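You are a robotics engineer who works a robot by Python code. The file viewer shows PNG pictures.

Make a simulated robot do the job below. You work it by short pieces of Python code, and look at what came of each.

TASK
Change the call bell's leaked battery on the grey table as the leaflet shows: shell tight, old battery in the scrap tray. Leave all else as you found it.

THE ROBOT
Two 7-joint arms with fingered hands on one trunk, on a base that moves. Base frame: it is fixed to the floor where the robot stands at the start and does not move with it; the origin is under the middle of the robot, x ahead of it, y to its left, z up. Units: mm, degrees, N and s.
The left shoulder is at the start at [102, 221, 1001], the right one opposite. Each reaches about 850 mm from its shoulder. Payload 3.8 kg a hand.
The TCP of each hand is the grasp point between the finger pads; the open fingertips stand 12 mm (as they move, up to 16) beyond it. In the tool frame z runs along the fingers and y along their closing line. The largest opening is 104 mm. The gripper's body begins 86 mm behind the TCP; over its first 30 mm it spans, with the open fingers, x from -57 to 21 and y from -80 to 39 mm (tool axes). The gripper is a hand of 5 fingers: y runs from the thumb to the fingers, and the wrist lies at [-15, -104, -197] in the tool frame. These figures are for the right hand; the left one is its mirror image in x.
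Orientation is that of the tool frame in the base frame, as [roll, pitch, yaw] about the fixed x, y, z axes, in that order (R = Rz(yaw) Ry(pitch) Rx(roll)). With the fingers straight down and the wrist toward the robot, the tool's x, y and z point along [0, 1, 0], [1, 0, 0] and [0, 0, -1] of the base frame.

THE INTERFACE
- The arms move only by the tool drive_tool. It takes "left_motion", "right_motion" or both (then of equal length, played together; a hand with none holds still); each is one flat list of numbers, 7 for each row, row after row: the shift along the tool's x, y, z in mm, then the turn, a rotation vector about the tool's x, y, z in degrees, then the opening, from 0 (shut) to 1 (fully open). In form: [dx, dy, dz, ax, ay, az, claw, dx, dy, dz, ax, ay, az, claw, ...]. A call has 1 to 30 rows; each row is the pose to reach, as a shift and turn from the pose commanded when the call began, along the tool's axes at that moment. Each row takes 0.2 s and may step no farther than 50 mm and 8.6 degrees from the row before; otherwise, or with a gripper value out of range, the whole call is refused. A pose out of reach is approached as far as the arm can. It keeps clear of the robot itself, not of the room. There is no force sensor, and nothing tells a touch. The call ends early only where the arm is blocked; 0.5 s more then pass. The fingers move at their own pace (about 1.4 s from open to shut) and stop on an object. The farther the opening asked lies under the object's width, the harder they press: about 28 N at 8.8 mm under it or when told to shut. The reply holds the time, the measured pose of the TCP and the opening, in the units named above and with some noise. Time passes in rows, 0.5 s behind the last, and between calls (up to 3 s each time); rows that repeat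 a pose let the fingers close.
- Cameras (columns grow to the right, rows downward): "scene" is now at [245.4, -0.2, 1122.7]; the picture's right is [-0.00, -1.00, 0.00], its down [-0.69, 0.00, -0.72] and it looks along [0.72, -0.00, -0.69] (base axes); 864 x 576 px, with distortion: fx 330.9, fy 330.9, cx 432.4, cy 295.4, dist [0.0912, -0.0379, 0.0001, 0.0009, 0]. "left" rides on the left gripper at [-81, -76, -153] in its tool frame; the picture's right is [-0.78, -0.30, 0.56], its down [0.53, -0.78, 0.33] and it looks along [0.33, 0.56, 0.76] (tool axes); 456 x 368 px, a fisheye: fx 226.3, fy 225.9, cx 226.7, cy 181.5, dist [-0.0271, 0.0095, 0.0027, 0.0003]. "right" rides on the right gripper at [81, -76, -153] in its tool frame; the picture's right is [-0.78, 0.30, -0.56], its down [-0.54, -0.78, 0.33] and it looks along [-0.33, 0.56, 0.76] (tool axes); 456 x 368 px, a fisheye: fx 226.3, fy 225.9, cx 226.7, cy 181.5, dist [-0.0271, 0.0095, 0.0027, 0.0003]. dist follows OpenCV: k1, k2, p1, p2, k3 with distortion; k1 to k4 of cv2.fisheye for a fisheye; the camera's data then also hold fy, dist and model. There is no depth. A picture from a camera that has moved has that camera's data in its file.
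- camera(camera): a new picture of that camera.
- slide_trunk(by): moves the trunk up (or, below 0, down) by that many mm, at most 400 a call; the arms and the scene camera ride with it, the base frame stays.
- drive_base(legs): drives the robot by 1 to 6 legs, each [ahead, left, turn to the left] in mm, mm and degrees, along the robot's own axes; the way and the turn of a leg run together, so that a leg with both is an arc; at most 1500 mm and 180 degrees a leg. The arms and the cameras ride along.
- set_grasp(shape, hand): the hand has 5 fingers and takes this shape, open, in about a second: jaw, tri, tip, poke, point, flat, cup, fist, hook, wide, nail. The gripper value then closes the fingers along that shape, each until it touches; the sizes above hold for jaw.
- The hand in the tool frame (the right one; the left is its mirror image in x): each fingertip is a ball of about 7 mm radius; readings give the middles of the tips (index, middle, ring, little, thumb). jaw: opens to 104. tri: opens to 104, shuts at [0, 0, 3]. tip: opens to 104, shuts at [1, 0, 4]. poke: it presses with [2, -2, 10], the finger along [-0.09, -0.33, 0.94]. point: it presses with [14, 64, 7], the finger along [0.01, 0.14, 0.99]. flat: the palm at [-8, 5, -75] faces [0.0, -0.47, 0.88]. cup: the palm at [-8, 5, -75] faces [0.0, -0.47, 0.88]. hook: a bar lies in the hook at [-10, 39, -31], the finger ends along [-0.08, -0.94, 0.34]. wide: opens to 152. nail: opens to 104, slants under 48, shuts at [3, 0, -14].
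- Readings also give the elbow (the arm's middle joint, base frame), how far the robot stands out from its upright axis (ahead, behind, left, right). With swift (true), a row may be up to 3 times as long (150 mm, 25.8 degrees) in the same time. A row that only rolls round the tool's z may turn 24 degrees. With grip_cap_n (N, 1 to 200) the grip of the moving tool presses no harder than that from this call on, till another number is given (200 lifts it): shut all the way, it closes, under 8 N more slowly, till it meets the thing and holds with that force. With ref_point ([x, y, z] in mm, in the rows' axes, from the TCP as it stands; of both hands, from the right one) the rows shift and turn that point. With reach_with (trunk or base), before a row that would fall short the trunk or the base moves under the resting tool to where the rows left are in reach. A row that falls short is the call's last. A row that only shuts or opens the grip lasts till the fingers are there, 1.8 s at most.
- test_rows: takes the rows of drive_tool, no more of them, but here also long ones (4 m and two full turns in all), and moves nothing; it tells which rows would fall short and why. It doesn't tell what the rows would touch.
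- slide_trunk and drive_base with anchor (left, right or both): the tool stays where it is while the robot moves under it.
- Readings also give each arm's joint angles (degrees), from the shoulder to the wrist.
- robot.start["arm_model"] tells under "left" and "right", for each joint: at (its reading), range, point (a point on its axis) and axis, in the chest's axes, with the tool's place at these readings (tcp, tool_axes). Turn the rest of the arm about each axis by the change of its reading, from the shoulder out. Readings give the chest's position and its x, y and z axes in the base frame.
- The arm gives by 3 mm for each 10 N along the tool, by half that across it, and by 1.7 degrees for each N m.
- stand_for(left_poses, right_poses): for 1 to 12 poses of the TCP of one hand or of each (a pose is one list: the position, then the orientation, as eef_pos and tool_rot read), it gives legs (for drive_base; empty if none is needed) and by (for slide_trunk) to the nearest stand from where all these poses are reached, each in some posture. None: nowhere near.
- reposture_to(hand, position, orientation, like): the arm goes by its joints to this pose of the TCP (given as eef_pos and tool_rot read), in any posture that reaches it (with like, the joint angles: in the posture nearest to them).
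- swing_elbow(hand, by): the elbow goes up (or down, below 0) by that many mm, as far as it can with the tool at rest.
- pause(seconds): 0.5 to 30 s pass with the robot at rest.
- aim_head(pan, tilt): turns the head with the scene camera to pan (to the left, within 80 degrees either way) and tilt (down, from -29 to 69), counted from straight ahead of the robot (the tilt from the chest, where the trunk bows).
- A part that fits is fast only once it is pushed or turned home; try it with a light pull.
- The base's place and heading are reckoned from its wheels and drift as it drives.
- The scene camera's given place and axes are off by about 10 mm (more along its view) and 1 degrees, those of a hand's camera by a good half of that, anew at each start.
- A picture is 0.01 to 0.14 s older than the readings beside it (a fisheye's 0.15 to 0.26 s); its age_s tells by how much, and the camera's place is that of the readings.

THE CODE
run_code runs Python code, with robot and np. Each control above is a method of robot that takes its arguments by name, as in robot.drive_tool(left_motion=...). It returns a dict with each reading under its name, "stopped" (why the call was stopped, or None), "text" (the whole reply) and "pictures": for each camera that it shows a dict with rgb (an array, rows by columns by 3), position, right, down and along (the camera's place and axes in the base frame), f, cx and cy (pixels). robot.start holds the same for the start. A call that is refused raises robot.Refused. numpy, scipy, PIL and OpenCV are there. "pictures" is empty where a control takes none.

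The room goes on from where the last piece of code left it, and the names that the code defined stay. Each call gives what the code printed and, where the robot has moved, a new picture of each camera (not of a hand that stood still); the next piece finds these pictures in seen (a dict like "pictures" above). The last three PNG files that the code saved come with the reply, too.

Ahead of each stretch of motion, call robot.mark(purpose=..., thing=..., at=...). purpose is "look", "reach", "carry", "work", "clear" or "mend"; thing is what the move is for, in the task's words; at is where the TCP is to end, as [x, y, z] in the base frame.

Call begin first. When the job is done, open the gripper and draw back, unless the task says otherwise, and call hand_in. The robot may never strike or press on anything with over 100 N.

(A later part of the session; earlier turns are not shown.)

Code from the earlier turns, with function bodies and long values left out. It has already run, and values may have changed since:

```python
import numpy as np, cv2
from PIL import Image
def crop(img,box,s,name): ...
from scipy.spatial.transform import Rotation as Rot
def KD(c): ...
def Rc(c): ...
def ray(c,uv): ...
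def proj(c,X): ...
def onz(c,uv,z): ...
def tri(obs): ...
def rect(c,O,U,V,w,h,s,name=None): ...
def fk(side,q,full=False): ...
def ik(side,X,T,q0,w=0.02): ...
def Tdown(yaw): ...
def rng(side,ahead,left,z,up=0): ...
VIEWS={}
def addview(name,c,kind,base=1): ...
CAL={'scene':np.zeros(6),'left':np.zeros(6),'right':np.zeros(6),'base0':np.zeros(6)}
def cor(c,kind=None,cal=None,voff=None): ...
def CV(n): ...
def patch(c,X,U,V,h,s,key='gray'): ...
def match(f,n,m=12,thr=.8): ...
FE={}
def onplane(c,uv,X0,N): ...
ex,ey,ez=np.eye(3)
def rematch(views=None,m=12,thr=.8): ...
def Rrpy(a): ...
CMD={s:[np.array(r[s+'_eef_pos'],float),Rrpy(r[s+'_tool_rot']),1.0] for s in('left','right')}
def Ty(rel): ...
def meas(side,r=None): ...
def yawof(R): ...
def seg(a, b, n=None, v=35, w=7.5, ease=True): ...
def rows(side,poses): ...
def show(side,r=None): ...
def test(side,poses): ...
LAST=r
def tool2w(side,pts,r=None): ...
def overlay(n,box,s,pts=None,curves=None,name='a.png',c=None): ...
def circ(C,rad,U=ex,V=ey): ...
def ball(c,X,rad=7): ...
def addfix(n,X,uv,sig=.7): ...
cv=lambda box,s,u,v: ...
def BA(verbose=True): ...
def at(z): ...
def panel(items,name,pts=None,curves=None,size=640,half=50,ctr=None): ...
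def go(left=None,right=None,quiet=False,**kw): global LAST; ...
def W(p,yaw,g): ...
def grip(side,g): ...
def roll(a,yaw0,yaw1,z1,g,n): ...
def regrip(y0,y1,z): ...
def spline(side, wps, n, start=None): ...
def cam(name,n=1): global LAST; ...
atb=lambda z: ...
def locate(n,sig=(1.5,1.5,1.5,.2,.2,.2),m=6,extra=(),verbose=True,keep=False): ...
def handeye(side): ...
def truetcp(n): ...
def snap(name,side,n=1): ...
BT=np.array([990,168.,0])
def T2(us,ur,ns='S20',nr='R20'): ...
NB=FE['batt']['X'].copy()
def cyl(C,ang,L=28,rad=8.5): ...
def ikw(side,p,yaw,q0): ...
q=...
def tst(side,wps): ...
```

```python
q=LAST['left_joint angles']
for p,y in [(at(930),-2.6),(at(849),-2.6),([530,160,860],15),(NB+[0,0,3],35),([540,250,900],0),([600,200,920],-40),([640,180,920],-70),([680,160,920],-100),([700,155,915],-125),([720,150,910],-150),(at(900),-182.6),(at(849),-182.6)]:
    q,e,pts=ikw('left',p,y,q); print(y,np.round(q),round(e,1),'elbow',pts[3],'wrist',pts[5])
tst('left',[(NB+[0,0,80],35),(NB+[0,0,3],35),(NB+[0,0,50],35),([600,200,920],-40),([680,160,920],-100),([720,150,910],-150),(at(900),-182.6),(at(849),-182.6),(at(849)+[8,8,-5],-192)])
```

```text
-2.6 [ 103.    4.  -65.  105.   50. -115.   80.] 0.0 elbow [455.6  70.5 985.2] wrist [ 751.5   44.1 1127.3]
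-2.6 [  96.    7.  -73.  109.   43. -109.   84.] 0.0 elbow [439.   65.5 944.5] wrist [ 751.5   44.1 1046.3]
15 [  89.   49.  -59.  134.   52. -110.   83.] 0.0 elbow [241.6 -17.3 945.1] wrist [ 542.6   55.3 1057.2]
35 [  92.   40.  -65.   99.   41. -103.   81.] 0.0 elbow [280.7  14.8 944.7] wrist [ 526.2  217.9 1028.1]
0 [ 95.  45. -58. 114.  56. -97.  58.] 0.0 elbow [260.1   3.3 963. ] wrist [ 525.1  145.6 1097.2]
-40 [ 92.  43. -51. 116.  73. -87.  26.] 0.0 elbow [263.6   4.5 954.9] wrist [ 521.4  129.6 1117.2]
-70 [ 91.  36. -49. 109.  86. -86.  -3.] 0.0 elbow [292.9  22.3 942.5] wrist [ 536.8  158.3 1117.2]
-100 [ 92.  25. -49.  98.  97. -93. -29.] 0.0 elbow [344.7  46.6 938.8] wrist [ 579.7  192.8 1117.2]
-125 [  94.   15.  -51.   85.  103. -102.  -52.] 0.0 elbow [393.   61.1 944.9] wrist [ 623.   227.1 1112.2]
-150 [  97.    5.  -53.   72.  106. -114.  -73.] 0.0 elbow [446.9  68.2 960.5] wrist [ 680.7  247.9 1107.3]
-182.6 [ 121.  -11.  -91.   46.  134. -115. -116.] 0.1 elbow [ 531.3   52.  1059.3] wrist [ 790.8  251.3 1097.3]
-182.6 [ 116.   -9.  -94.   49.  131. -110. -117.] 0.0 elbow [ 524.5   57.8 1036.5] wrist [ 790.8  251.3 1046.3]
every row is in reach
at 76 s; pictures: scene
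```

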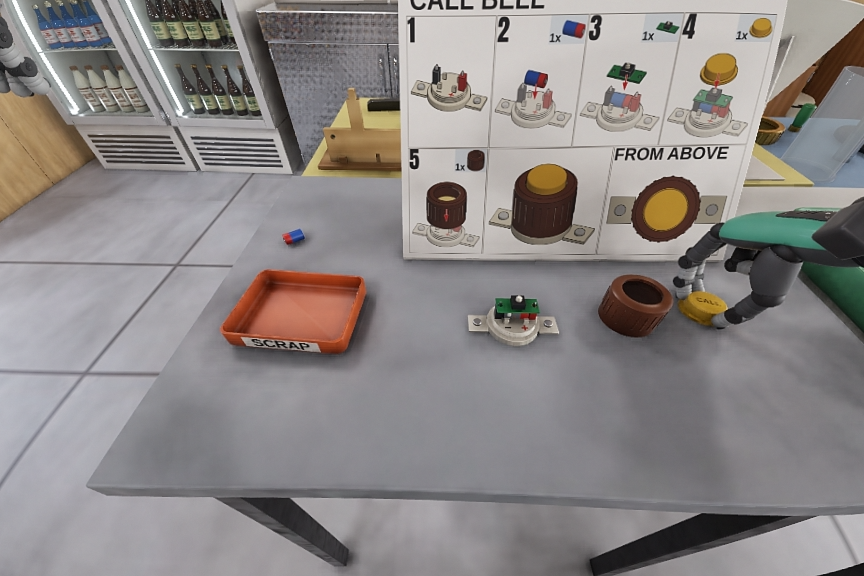

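```python
for nm,us,ur in [('brd farL',(203,298),(1180,187)),('brd nearL',(222,440),(1038,266)),('brd farR',(626,309),(1403,500)),('brd nearR',(655,444),(1268,596)),('stem',(443,305),(1238,352)),('holeL',(250,373),(1129,251)),('holeR',(597,377),(1313,528))]:
    print(nm,*T2(us,ur))
robot.mark(purpose='clear',thing='button',at=[988,167,870])
go(right=grip('right',.52),quiet=True)
robot.mark(purpose='reach',thing='board',at=[771.2,147.8,859])
CB=np.array([772.2,148.0,0]); YB=-2.6
go(right=spline('right',[(BT+[-1,0,858],10,.52),([955,165,892],8,.48),([870,156,898],3,.42),(CB+[10,1,890],YB+.3,.37),(CB+[0,0,873],YB,.35)],12)+[W(CB+[0,0,873],YB,.35)])
snap('R23','right');snap('S23','scene')
locate('R23',keep=True);locate('S23');p,R=truetcp('R23');print(p,yawof(R),LAST['right_fingertips'])
tips=np.array(LAST['right_fingertips'])@R.T+p
panel(['S23','R23'],'a.png',tips[[0,1,4]],None,800,half=45,ctr=at(860))
panel(['S23'],'b.png',None,None,600,half=90,ctr=np.array([950,165,835.]))
```

```text
brd farL [749.4 158.2 856.5] [[-0.0, -0.0], [-0.0, 0.0]]
brd nearL [748.5 139.2 855.7] [[-0.2, -0.3], [-0.1, 0.4]]
brd farR [793.  155.4 857.9] [[-0.5, -0.6], [-0.2, 0.8]]
brd nearR [792.1 137.2 856.7] [[-0.4, -0.4], [-0.1, 0.6]]
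stem [771.1 147.4 866.7] [[-0.0, -0.1], [-0.0, 0.1]]
holeL [752.8 148.6 855.8] [[-0.3, -0.4], [-0.2, 0.6]]
holeR [788.9 146.7 856. ] [[-0.0, -0.0], [-0.0, 0.1]]
right t 80.2 pos [772.6 145.9 872.1] yaw -2.6 | err [ 0.4 -2.1 -0.9] [ 0. -0. -0.] | w 36.8 q [138, 51, -104, 134, -108, 80, -93]
R23 voff [2.29, 0.52, -1.02, 0.02, 0.05, -0.08] n 11 ['minus'] res 0.07 max 1.23
S23 voff [-0.27, -0.02, 0.26, 0.02, 0.02, 0.03] n 5 ['plus', 'minus'] res 0.08 max 0.18
[773.  146.9 874. ] -2.436837684921784 [[9.6, 25.5, 3.7], [-9.4, 24.9, 3.8], [-25.4, -6.8, -56.1], [-36.9, -7.8, -61.7], [-0.6, -25.6, 2.9]]
S23 (473, 254, 563, 344) 8.889
R23 (153, 166, 273, 286) 6.667
S23 (603, 231, 743, 371) 4.286
at 80 s; pictures: scene, right, a.png, b.png
```

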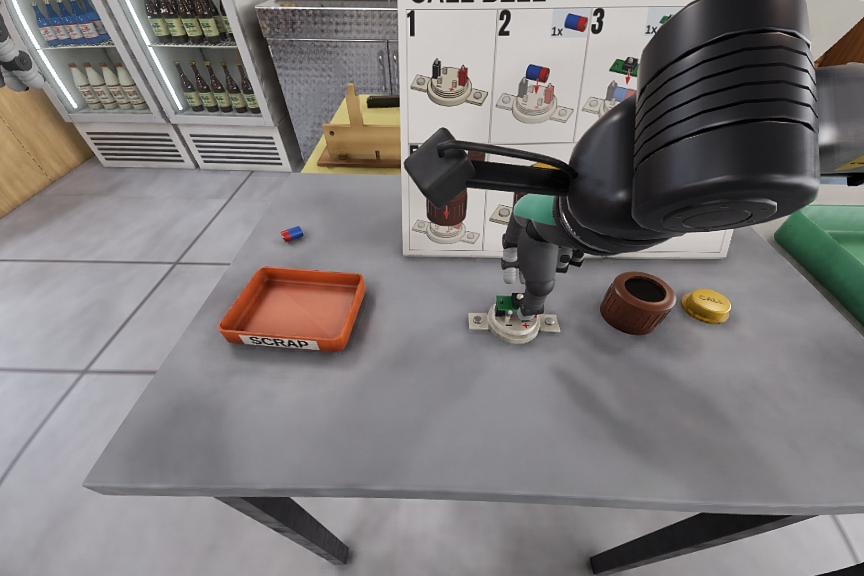

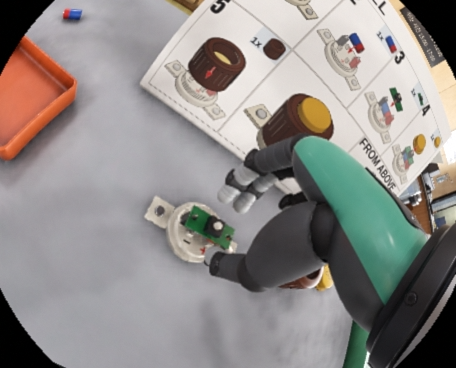

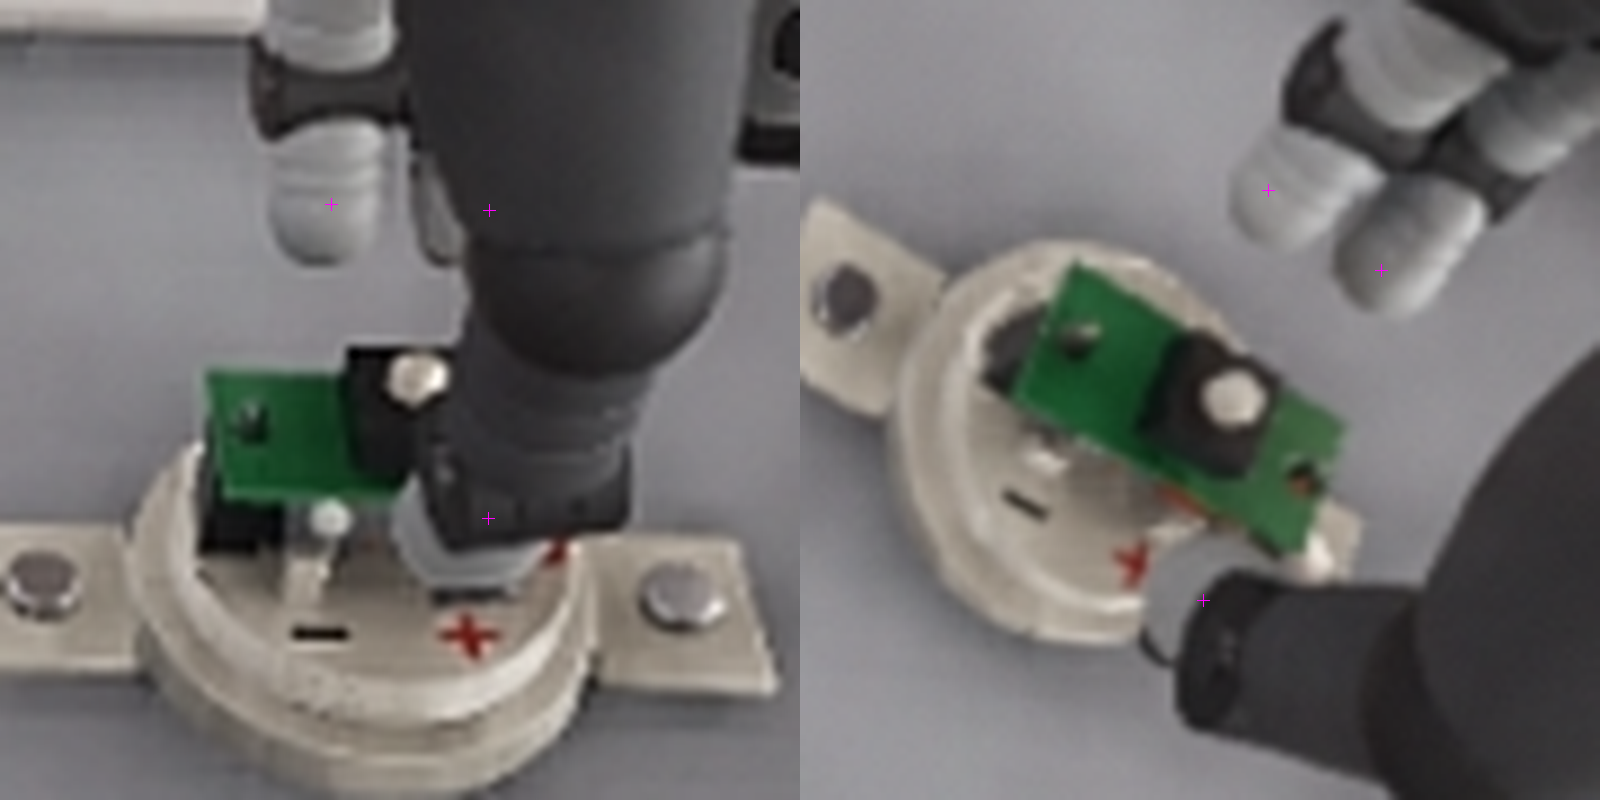

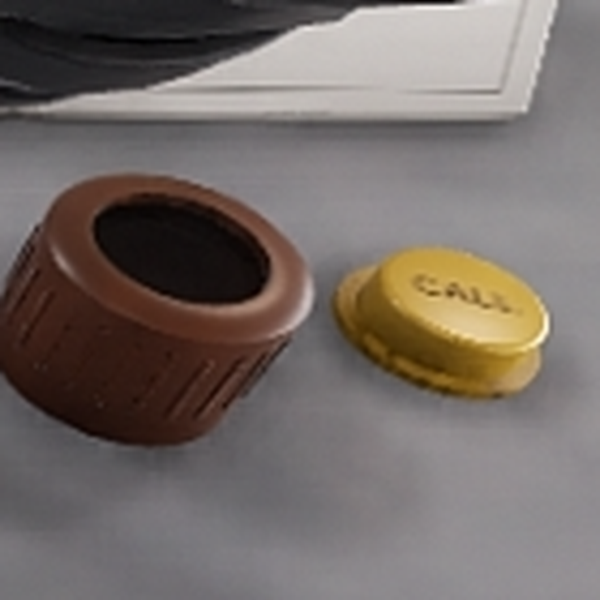

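```python
CB=np.array([771.2,148.6,0])
go(right=seg(CMD['right'],W(CB+[0,0,859],YB,.27),n=4)+[W(CB+[0,0,859],YB,.27)])
snap('R24','right');snap('S24','scene')
locate('R24');p,R=truetcp('R24');print(p,yawof(R),LAST['right_fingertips'])
tips=np.array(LAST['right_fingertips'])@R.T+p; print(tips[[0,1,4]])
panel(['S24','R24'],'a.png',tips[[0,1,4]],None,800,half=40,ctr=at(856))
```

```text
right t 81.5 pos [770.6 148.2 858. ] yaw -2.6 | err [-0.6 -0.4 -1. ] [ 0. -0. -0.] | w 28.3 q [137, 51, -105, 135, -110, 80, -92]
R24 voff [-0.52, 0.32, -1.3, 0.01, -0.01, -0.13] n 11 ['minus'] res 0.07 max 0.24
[770.6 147.9 858.6] -2.4632089678792113 [[9.1, 21.0, 4.6], [-8.8, 20.9, 3.9], [-25.5, -7.3, -55.8], [-36.9, -7.8, -61.7], [0.4, -21.8, 3.0]]
[[762.4 169.3 854. ]
 [780.3 168.4 854.7]
 [769.3 126.1 855.6]]
S24 (477, 262, 557, 342) 10.0
R24 (167, 170, 279, 282) 7.143
at 82 s; pictures: scene, right, a.png
```

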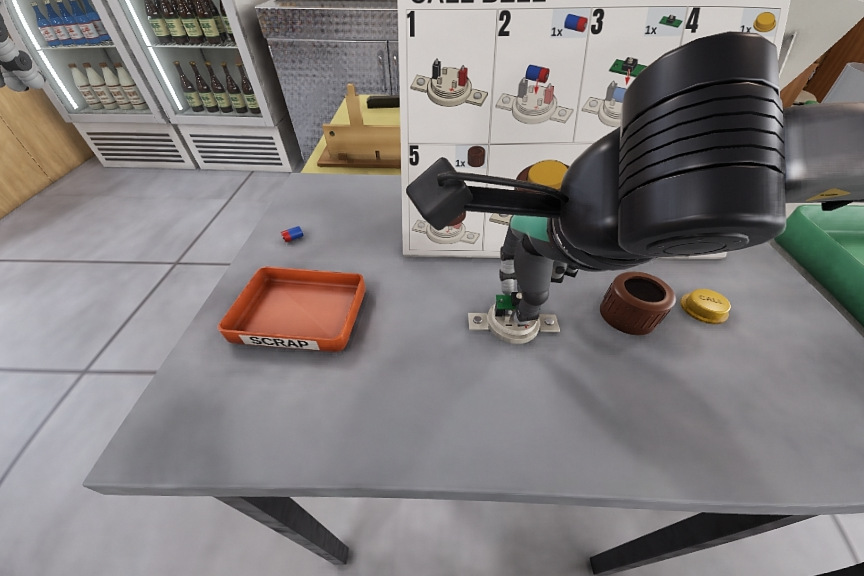

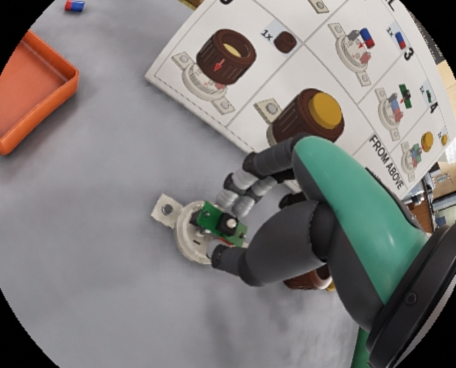

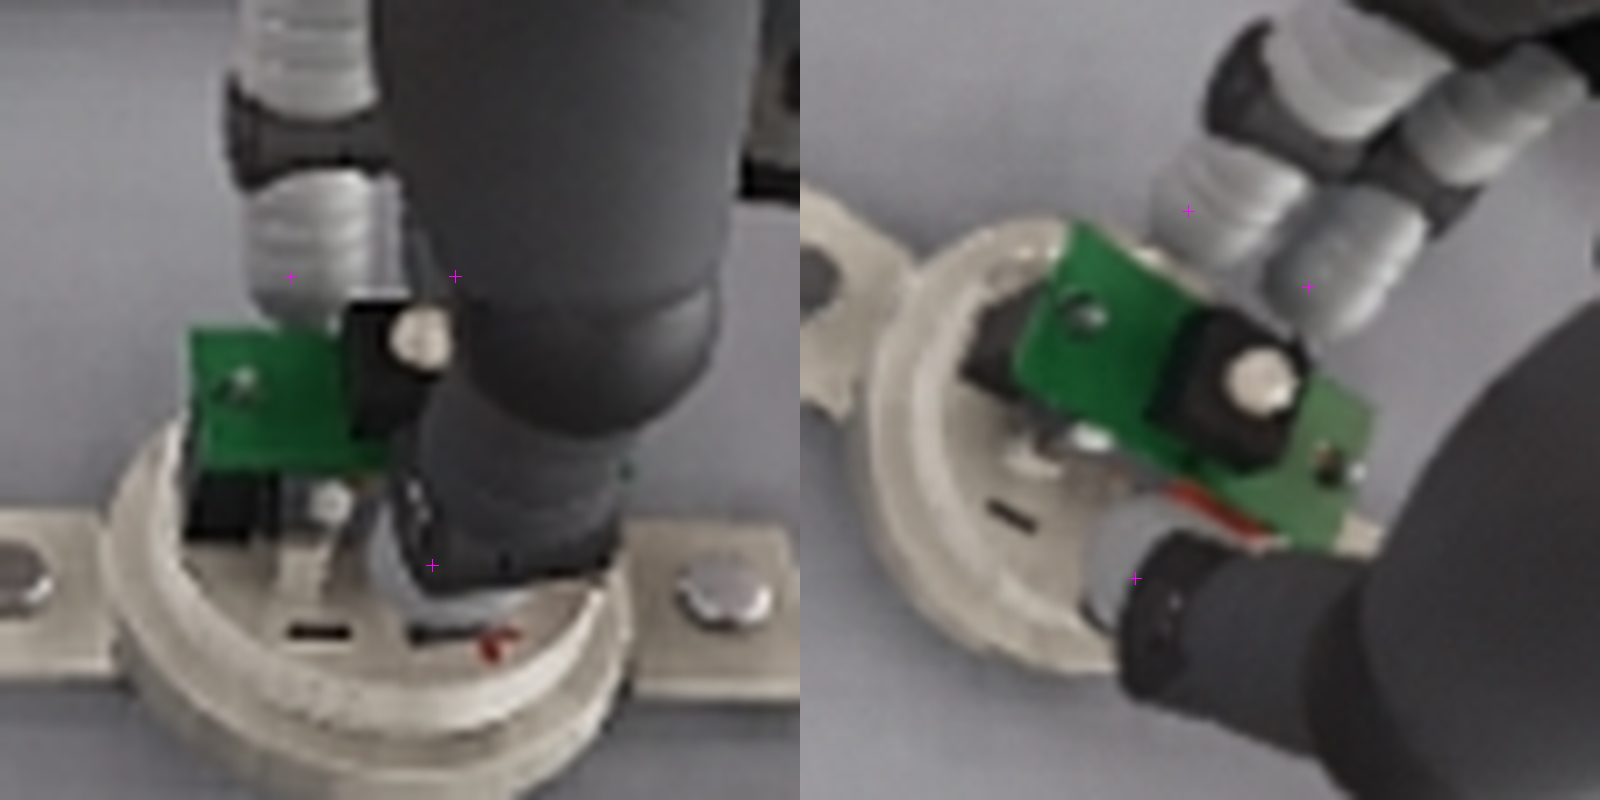

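```python
go(right=grip('right',0),grip_cap_n=8)
print(LAST['right_fingertips'])
snap('R25','right');snap('S25','scene')
robot.mark(purpose='carry',thing='board (lift off its pins)',at=[771.2,148.6,868])
go(right=seg(CMD['right'],W(CB+[0,0,868],YB,0),n=5)+[W(CB+[0,0,868],YB,0)])
print(LAST['right_fingertips'])
snap('R26','right');snap('S26','scene')
for n in('R25','R26'):
    locate(n);p,R=truetcp(n);print(p,yawof(R))
def same(items,box,s,name):
    ims=[np.array(Image.fromarray(VIEWS[n]['rgb']).crop(box).resize((int((box[2]-box[0])*s),int((box[3]-box[1])*s)),Image.LANCZOS)) for n in items]
    Image.fromarray(np.hstack(ims)).save(name)
same(['R24','R25','R26'],(170,180,270,280),6,'a.png'); same(['S24','S25','S26'],(480,265,560,345),7.5,'b.png')
```

```text
right t 82.9 pos [772.7 147.6 858.3] yaw -2.6 | err [ 1.5 -1.  -0.7] [ 0. -0. -0.] | w 15.5 q [137, 51, -105, 135, -110, 80, -92]
[[9.0, 13.3, 5.0], [-7.8, 13.4, 2.8], [-24.8, -7.1, -59.6], [-35.6, -7.1, -66.1], [-0.2, -16.3, 2.9]]
right t 84.2 pos [770.6 147.  867.5] yaw -2.6 | err [-0.6 -1.6 -0.5] [ 0. -0. -0.] | w 15.0 q [137, 51, -104, 134, -109, 80, -93]
[[8.5, 13.4, 4.1], [-8.4, 15.4, 2.7], [-25.7, -5.0, -64.4], [-36.1, -4.9, -71.4], [-0.2, -16.3, 2.9]]
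R25 voff [-0.58, 0.46, 0.57, -0.04, -0.05, -0.06] n 12 ['minus'] res 0.10 max 0.39
[771.1 148.1 857.9] -2.521816366913413
R26 voff [0.44, -0.38, 1.6, -0.04, -0.06, -0.04] n 11 ['minus'] res 0.09 max 0.58
[770.3 147.8 866.4] -2.4988256605149672
at 84 s; pictures: scene, right, a.png, b.png
```

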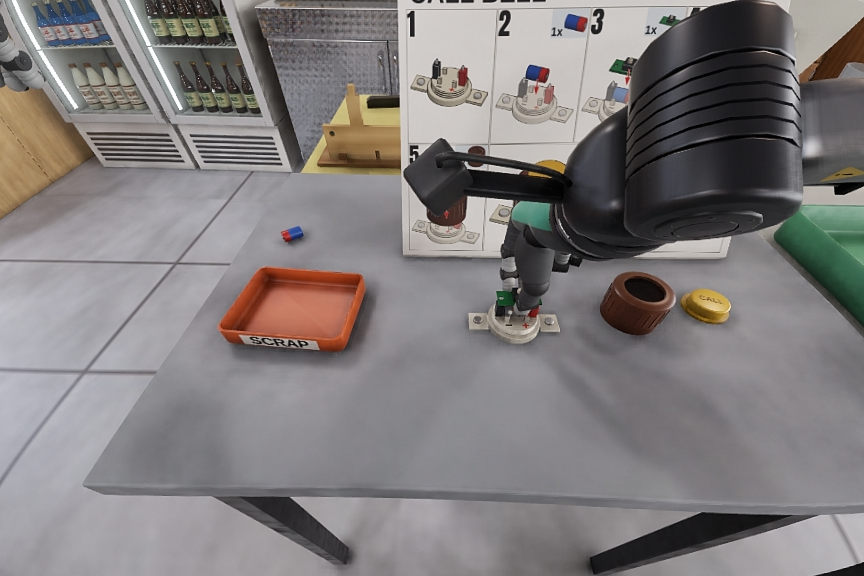

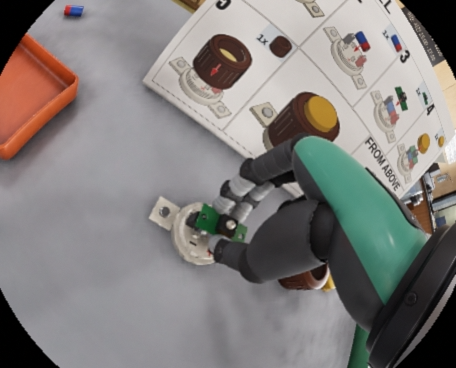

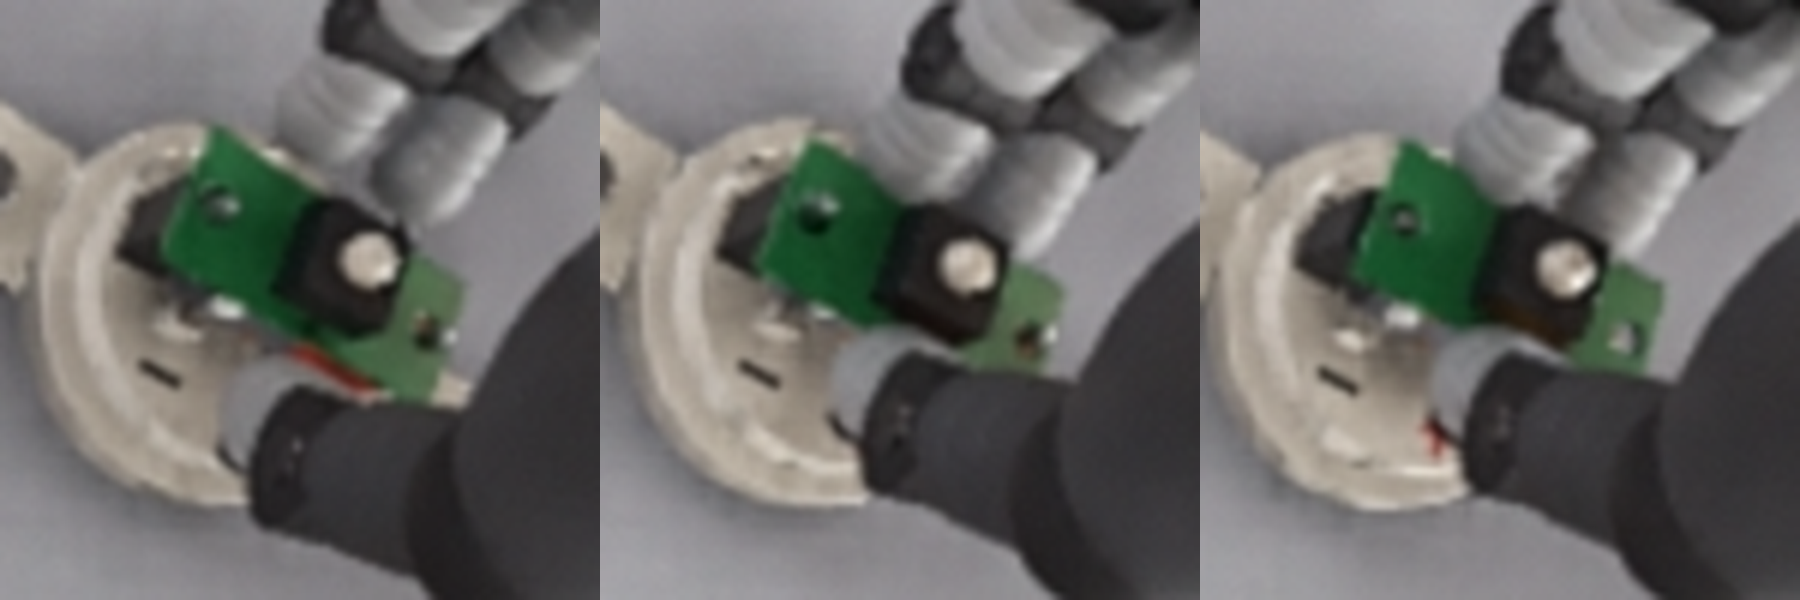

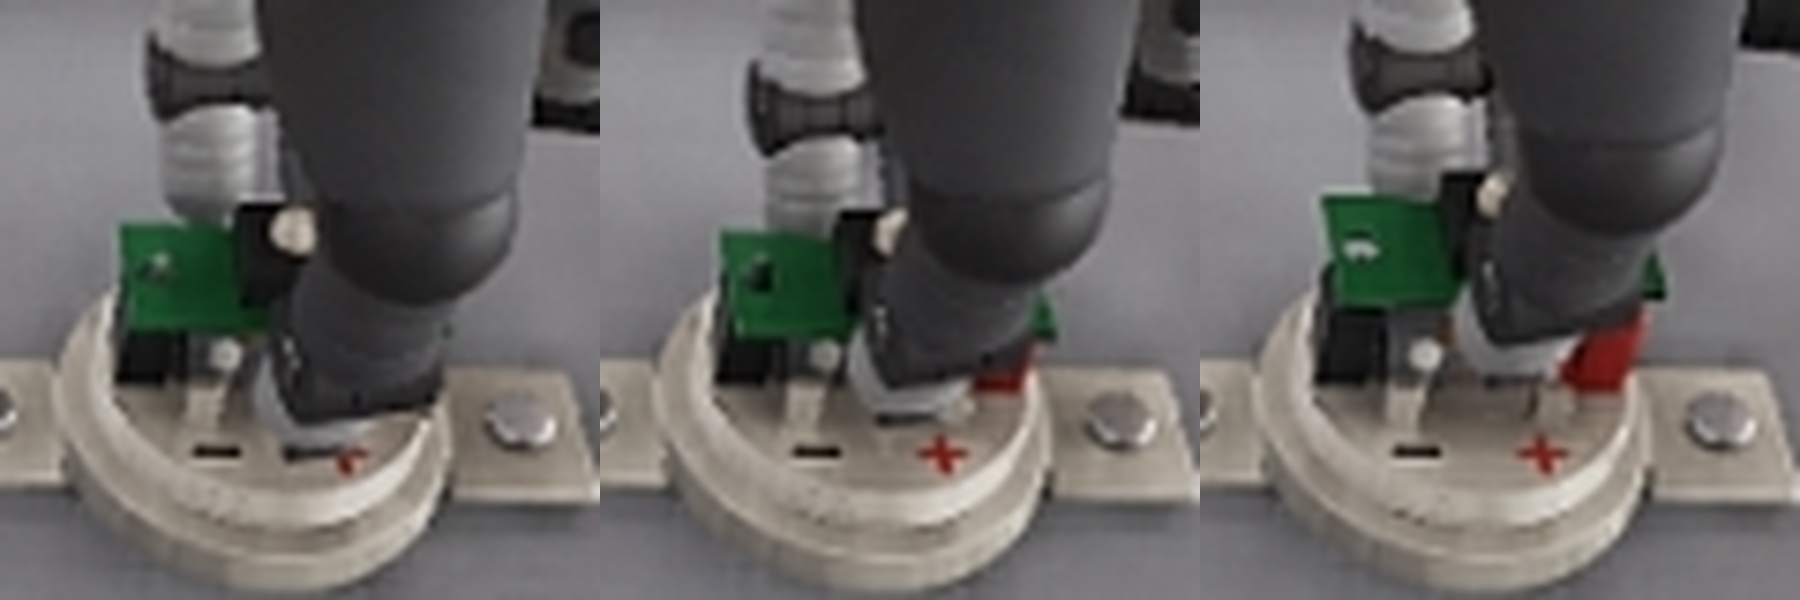

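```python
tst('right',[(CB+[0,0,900],YB),([900,152,910],10),([1020,152,905],20)])
robot.mark(purpose='carry',thing='board (hold it aside)',at=[1020,152,905])
r=robot.set_grasp(shape='tip',hand='left'); LAST=r; print(r['left_fingertips'],r['left_grip_width'])
pr=spline('right',[(CB+[2,0,890],YB,0),([830,150,910],3,0),([930,151,910],12,0),([1020,152,905],20,0)],13)
pl=spline('left',[([480,160,1015],-1,.8),([620,150,965],-2,.55)],14)
robot.mark(purpose='reach',thing='old battery',at=[771,148,849])
go(left=pl+[pl[-1]],right=pr)
snap('L27','left');snap('S27','scene');snap('R27','right')
locate('L27',sig=(3,3,3,.3,.3,.3),keep=True);locate('S27');locate('R27')
panel(['S27','L27','R27'],'a.png',None,None,640,half=38,ctr=at(845))
```

```text
every row is in reach
[[0.6, 58.2, 2.8], [9.3, -4.2, -46.4], [24.8, -7.5, -53.8], [36.5, -9.2, -57.1], [-0.1, -59.5, 1.3]] 103.3
!! None {'right hand out of reach, approached as far as the arm can': 'row 13 (row 13: joint 7 at its end (1 is at the shoulder); short by 5.0 mm and 0.0 degrees)'}
left t 88.3 pos [607.6 149.8 970.9] yaw -1.9 | err [-12.4  -0.2   5.9] [-0.1 -0.1  0.1] | w 57.9 q [119, 39, -68, 123, 74, -103, 77]
right t 88.3 pos [1015.1  151.8  904.9] yaw 19.4 | err [-4.9 -0.2 -0.1] [ 0.   0.2 -0.6] | w 0.1 q [139, 96, -101, 122, -86, 71, -172]
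L27 voff [0.42, -0.03, -0.04, 0.07, 0.1, -0.01] n 12 ['minus'] res 0.17 max 1.48
S27 voff [-0.17, 0.07, 0.14, 0.03, 0.01, 0.01] n 21 ['plus', 'minus'] res 0.08 max 0.31
R27 voff [0.19, 1.3, 0.78, -0.05, -0.08, -0.08] n 9 ['minus'] res 0.12 max 0.46
S27 (478, 275, 550, 347) 8.889
L27 (352, 141, 412, 201) 10.667
R27 (29, 36, 93, 100) 10.0
at 90 s; pictures: scene, right, left, a.png
```

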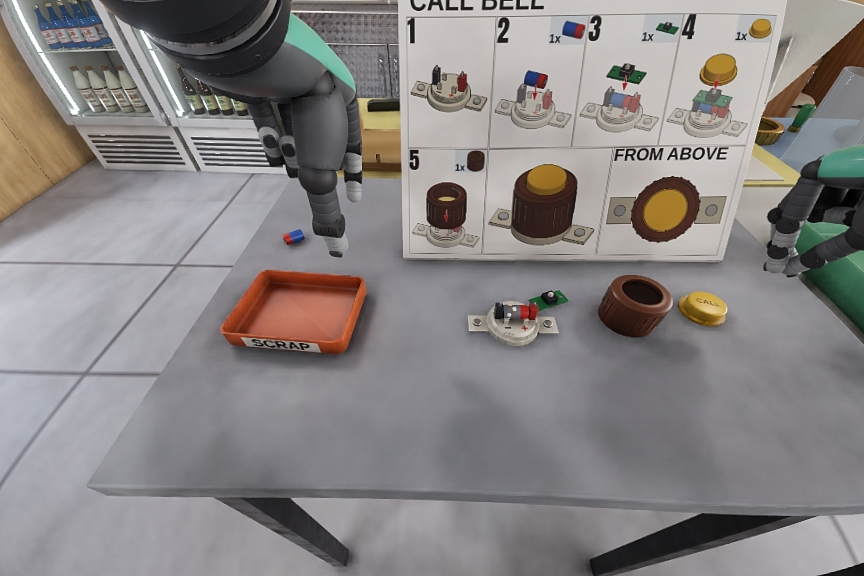

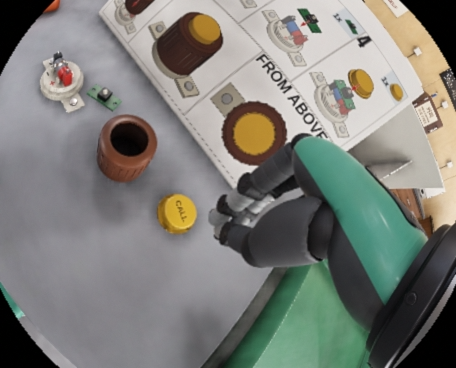

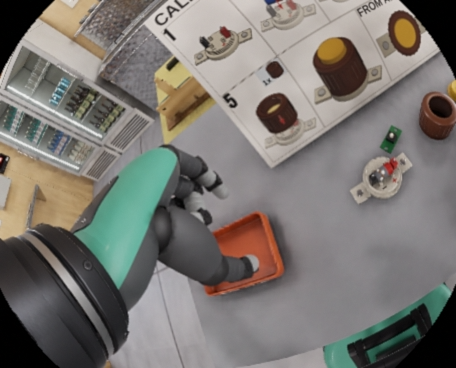

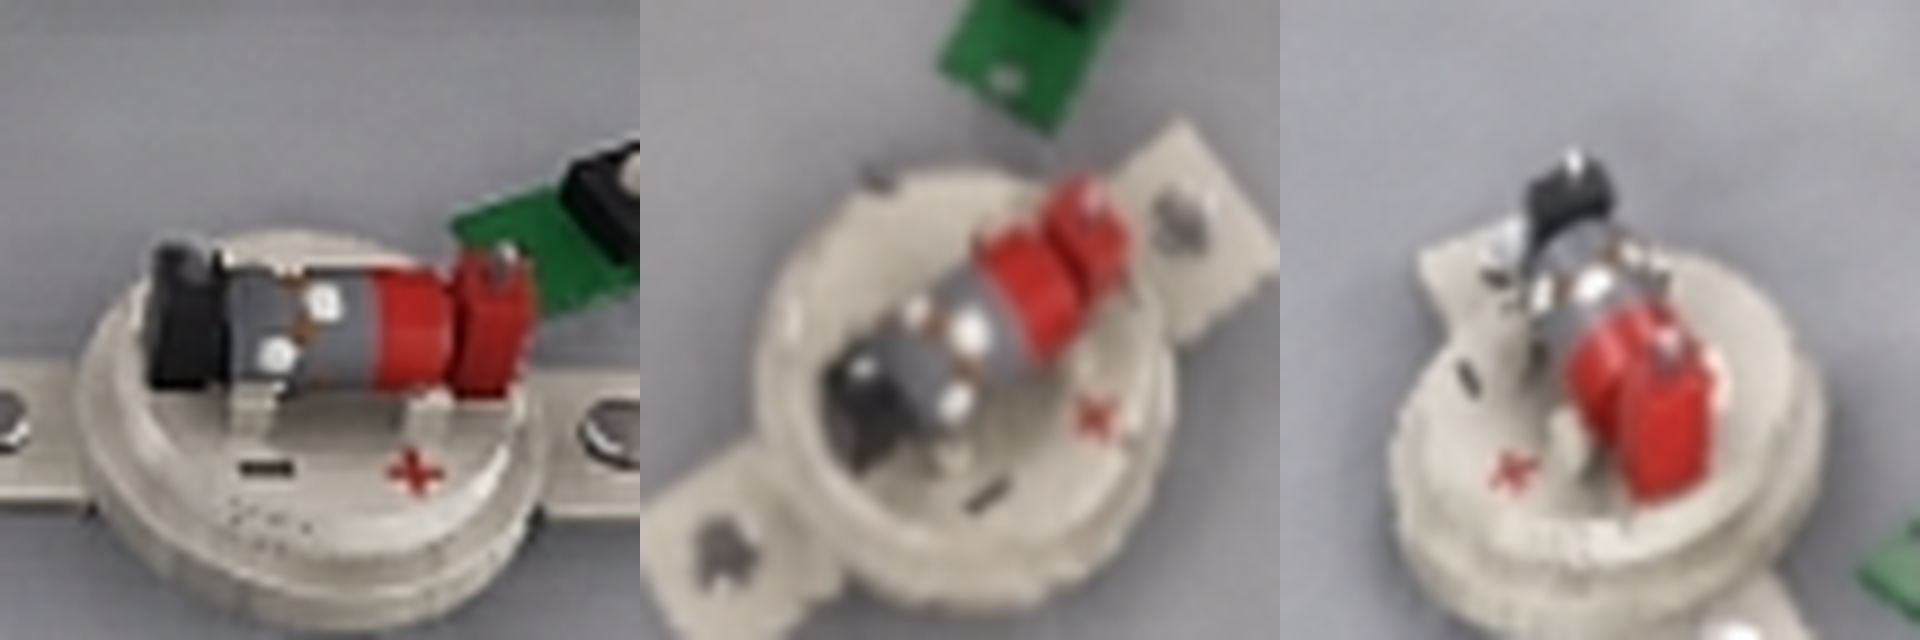

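```python
print(pl[12][0],pl[12][2],pr[11][0],pr[12][0])
CMD['left']=[pl[12][0],pl[12][1],pl[12][2]]
p,R=meas('right'); CMD['right']=[p,R,0.]
BA(False)
for k in('left','right','scene'): print(k,np.round(CAL[k],2).tolist())
p,R=truetcp('L27'); print(p,yawof(R),LAST['left_fingertips'])
tips=np.array(LAST['left_fingertips'])@R.T+p
im1=overlay('S27',(290,160,390,270),7,tips[[0,4]],[ball(CV('S27'),t) for t in tips[[0,4]]],None); im2=overlay('L27',(170,170,280,290),770/120,tips[[0,4]],[ball(CV('L27'),t) for t in tips[[0,4]]],None)
Image.fromarray(np.hstack([im1[:769],im2[:769]])).save('a.png')
panel(['S27','L27','R27'],'b.png',None,None,640,half=32,ctr=np.array([820,185,825.]))
```

```text
[609.7 150.7 969.4] 0.5690849026666492 [1007.8  151.9  906. ] [1020.  152.  905.]
left [-6.92, -2.96, -9.37, -0.1, 0.21, 0.6]
right [1.33, 0.45, 11.76, -0.04, 0.22, -0.38]
scene [10.74, -0.42, -8.91, 0.43, -0.11, 0.17]
[609.1 149.4 969.8] -1.7878859240973952 [[0.4, 36.5, 4.7], [9.0, -3.9, -46.6], [24.5, -6.9, -56.1], [35.8, -8.2, -61.5], [-0.3, -38.3, 2.8]]
S27 (519, 271, 573, 325) 11.852
L27 (367, 116, 411, 160) 14.545
R27 (75, 66, 129, 120) 11.852
at 90 s; pictures: a.png, b.png
```

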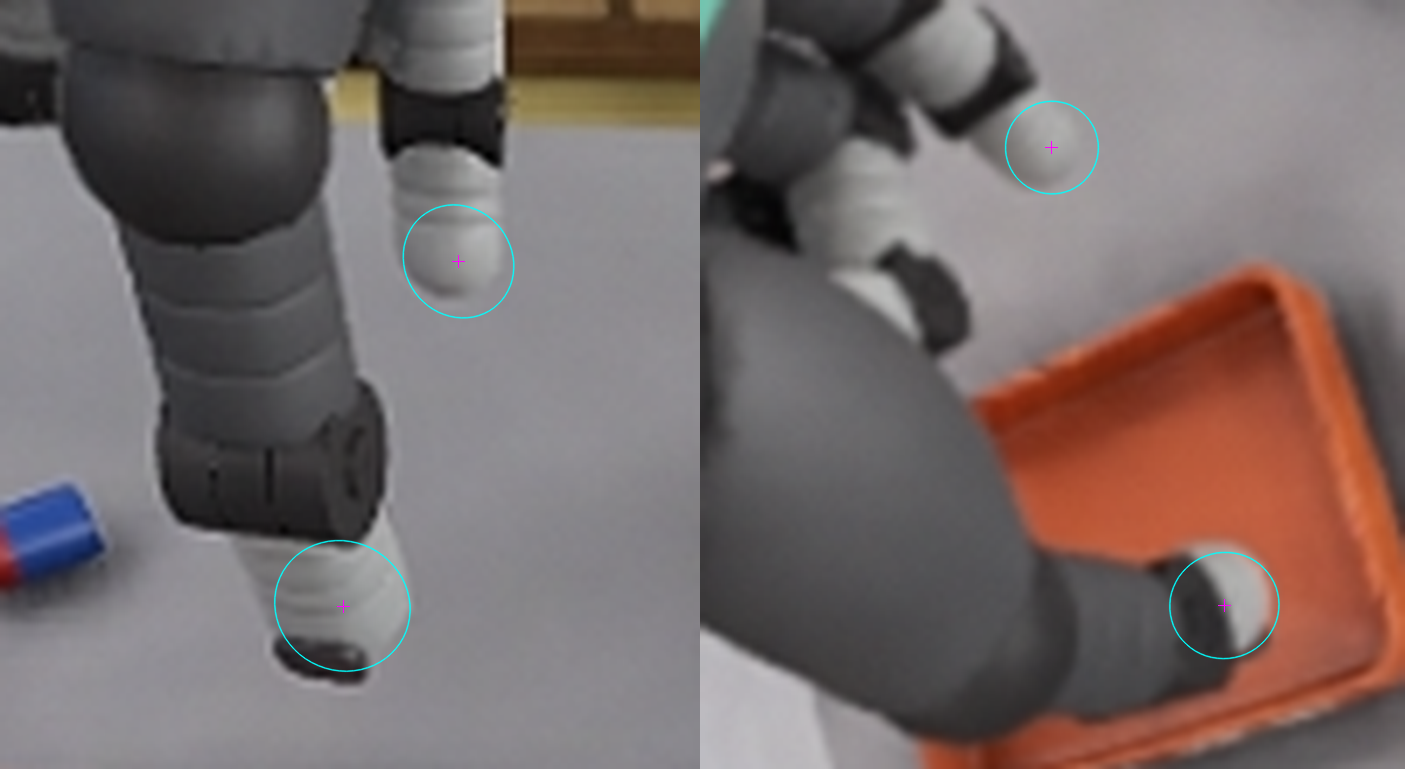

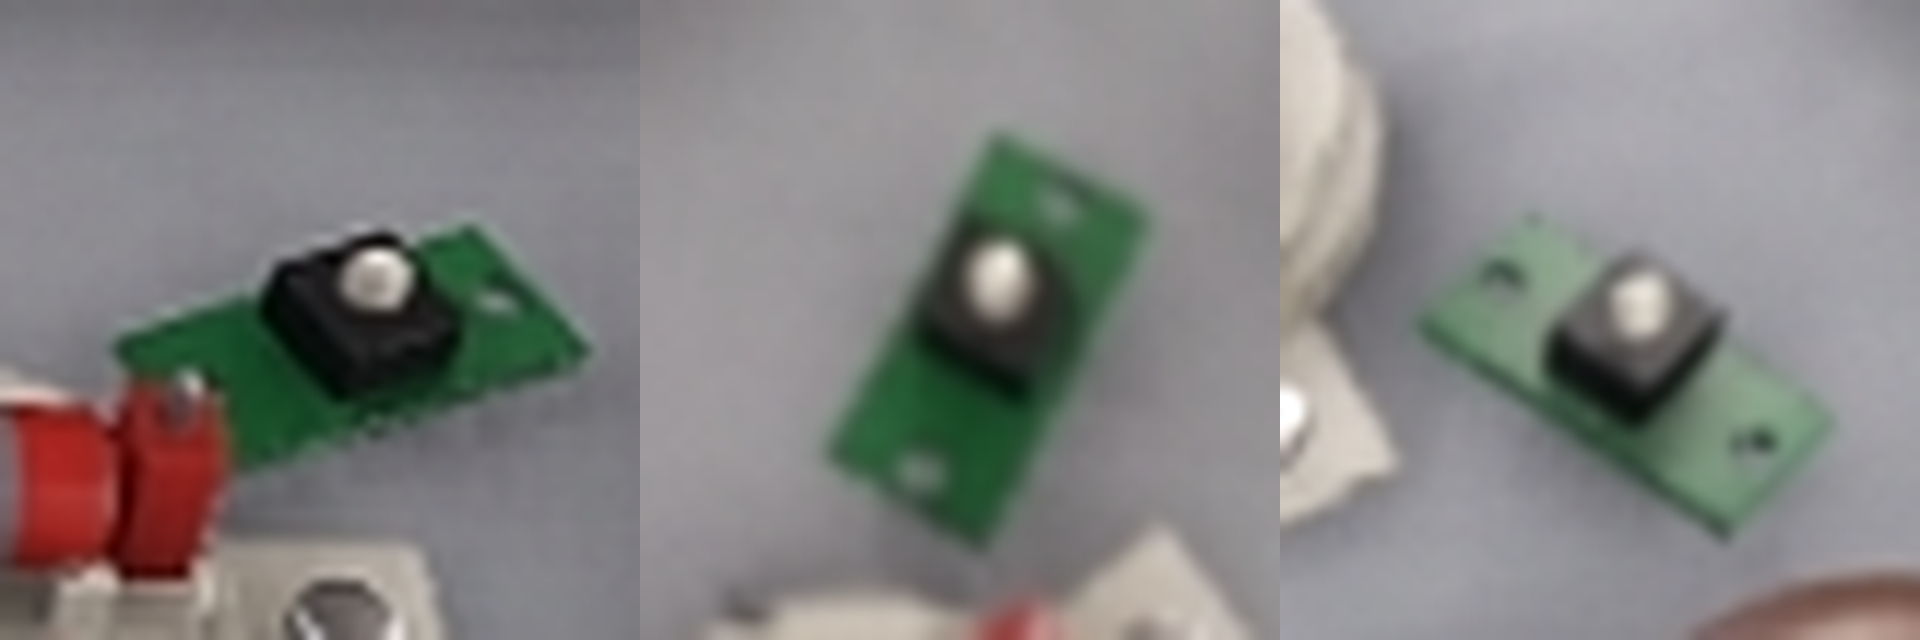

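```python
def T3(views,boxes,pts,size=640):
    ob=[]
    for i,(n,b,u) in enumerate(zip(views,boxes,pts)):
        if u is None: continue
        s=size/(b[2]-b[0]); ob.append((CV(n),np.array(cv(b,s,u[0]-size*i,u[1]))))
    X,e=tri(ob); return X,[x.tolist() for x in e]
vs=['S27','L27','R27']; bx=[(519,271,573,325),(367,116,411,160),(75,66,129,120)]
for nm,p in dict(farL=[(112,349),(826,456),(1532,210)],farR=[(470,224),(999,129),(1836,420)],nearR=[(591,349),(1155,212),(1730,533)],nearL=[None,(986,550),(1415,318)],stem=[(379,276),(998,278),(1640,298)],holeR=[(493,299),(1060,201),(1755,440)],holeL=[None,(922,468),(1501,275)],swtopNL=[(338,345),(1020,350),(1635,378)],swtopFL=[(273,268),(925,295),(1549,322)]).items(): print(nm,*T3(vs,bx,p))
bx=[(478,275,550,347),(352,141,412,201),(29,36,93,100)]
for nm,p in dict(pinL=[(200,258),(860,367),(1574,158)],pinR=[(505,255),(1092,200),(1667,335)],blobtop=[(323,301),(967,331),(1592,283)],blobnear=[(277,355),(955,402),(1543,297)]).items(): print(nm,*T3(vs,bx,p))
UB=np.array([np.cos(np.radians(YB)),np.sin(np.radians(YB)),0]); VB=np.cross(ez,UB); C0=np.array([771.2,147.9,0])
def hb(x,y,z): return C0+UB*x+VB*y+ez*z
def box(x0,x1,y0,y1,z0,z1,f=None):
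    f=f or hb
    r=lambda z:np.array([f(x0,y0,z),f(x1,y0,z),f(x1,y1,z),f(x0,y1,z),f(x0,y0,z)])
    return [r(z0),r(z1)]+[np.array([f(x,y,z0),f(x,y,z1)]) for x in(x0,x1) for y in(y0,y1)]
HOLD=box(14.5,21.5,-4.5,4.5,837,854.5)+box(-21.5,-14.5,-4.5,4.5,837,854.5)
panel(vs,'a.png',None,HOLD+cyl(hb(-.5,0,845),YB,26,8),640,half=30,ctr=at(846))
panel(vs,'b.png',None,None,640,half=30,ctr=at(846))
```

```text
farL [798.4 186.5 822.6] [[0.0, -0.6], [-0.1, 0.1], [-0.3, 0.4]]
farR [840.1 202.7 822.5] [[0.5, 0.2], [-0.2, 0.2], [0.1, -0.2]]
nearR [847.1 184.3 822.6] [[0.4, 0.2], [-0.2, 0.1], [0.1, -0.2]]
nearL [805.5 168.2 822.9] [[-0.1, -0.1], [-0.1, 0.1]]
stem [822.7 185.4 833.5] [[-0.0, -0.2], [0.0, 0.1], [0.0, 0.1]]
holeR [839.  191.9 823.4] [[0.3, -0.4], [-0.2, 0.1], [-0.3, 0.3]]
holeL [805.6 178.8 823.9] [[-0.1, -0.1], [-0.1, 0.1]]
swtopNL [823.4 185.  821.7] [[1.7, 0.9], [-1.4, -0.9], [-1.0, -0.0]]
swtopFL [814.9 186.  829.6] [[1.5, 2.5], [1.2, 3.0], [4.6, -4.1]]
pinL [753.1 149.1 858.2] [[-0.0, -0.7], [0.0, 0.4], [-0.1, 0.4]]
pinR [789.4 147.1 859.7] [[0.3, -0.4], [-0.1, 0.3], [-0.1, 0.2]]
blobtop [768.6 146.4 851.9] [[0.0, -0.0], [0.1, 0.2], [0.2, -0.1]]
blobnear [763.1 141.8 847.3] [[0.1, -0.0], [-0.1, 0.0], [-0.0, 0.0]]
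S27 (486, 281, 544, 339) 11.034
L27 (358, 147, 406, 195) 13.333
R27 (36, 43, 86, 93) 12.8
S27 (486, 281, 544, 339) 11.034
L27 (358, 147, 406, 195) 13.333
R27 (36, 43, 86, 93) 12.8
at 90 s; pictures: a.png, b.png
```

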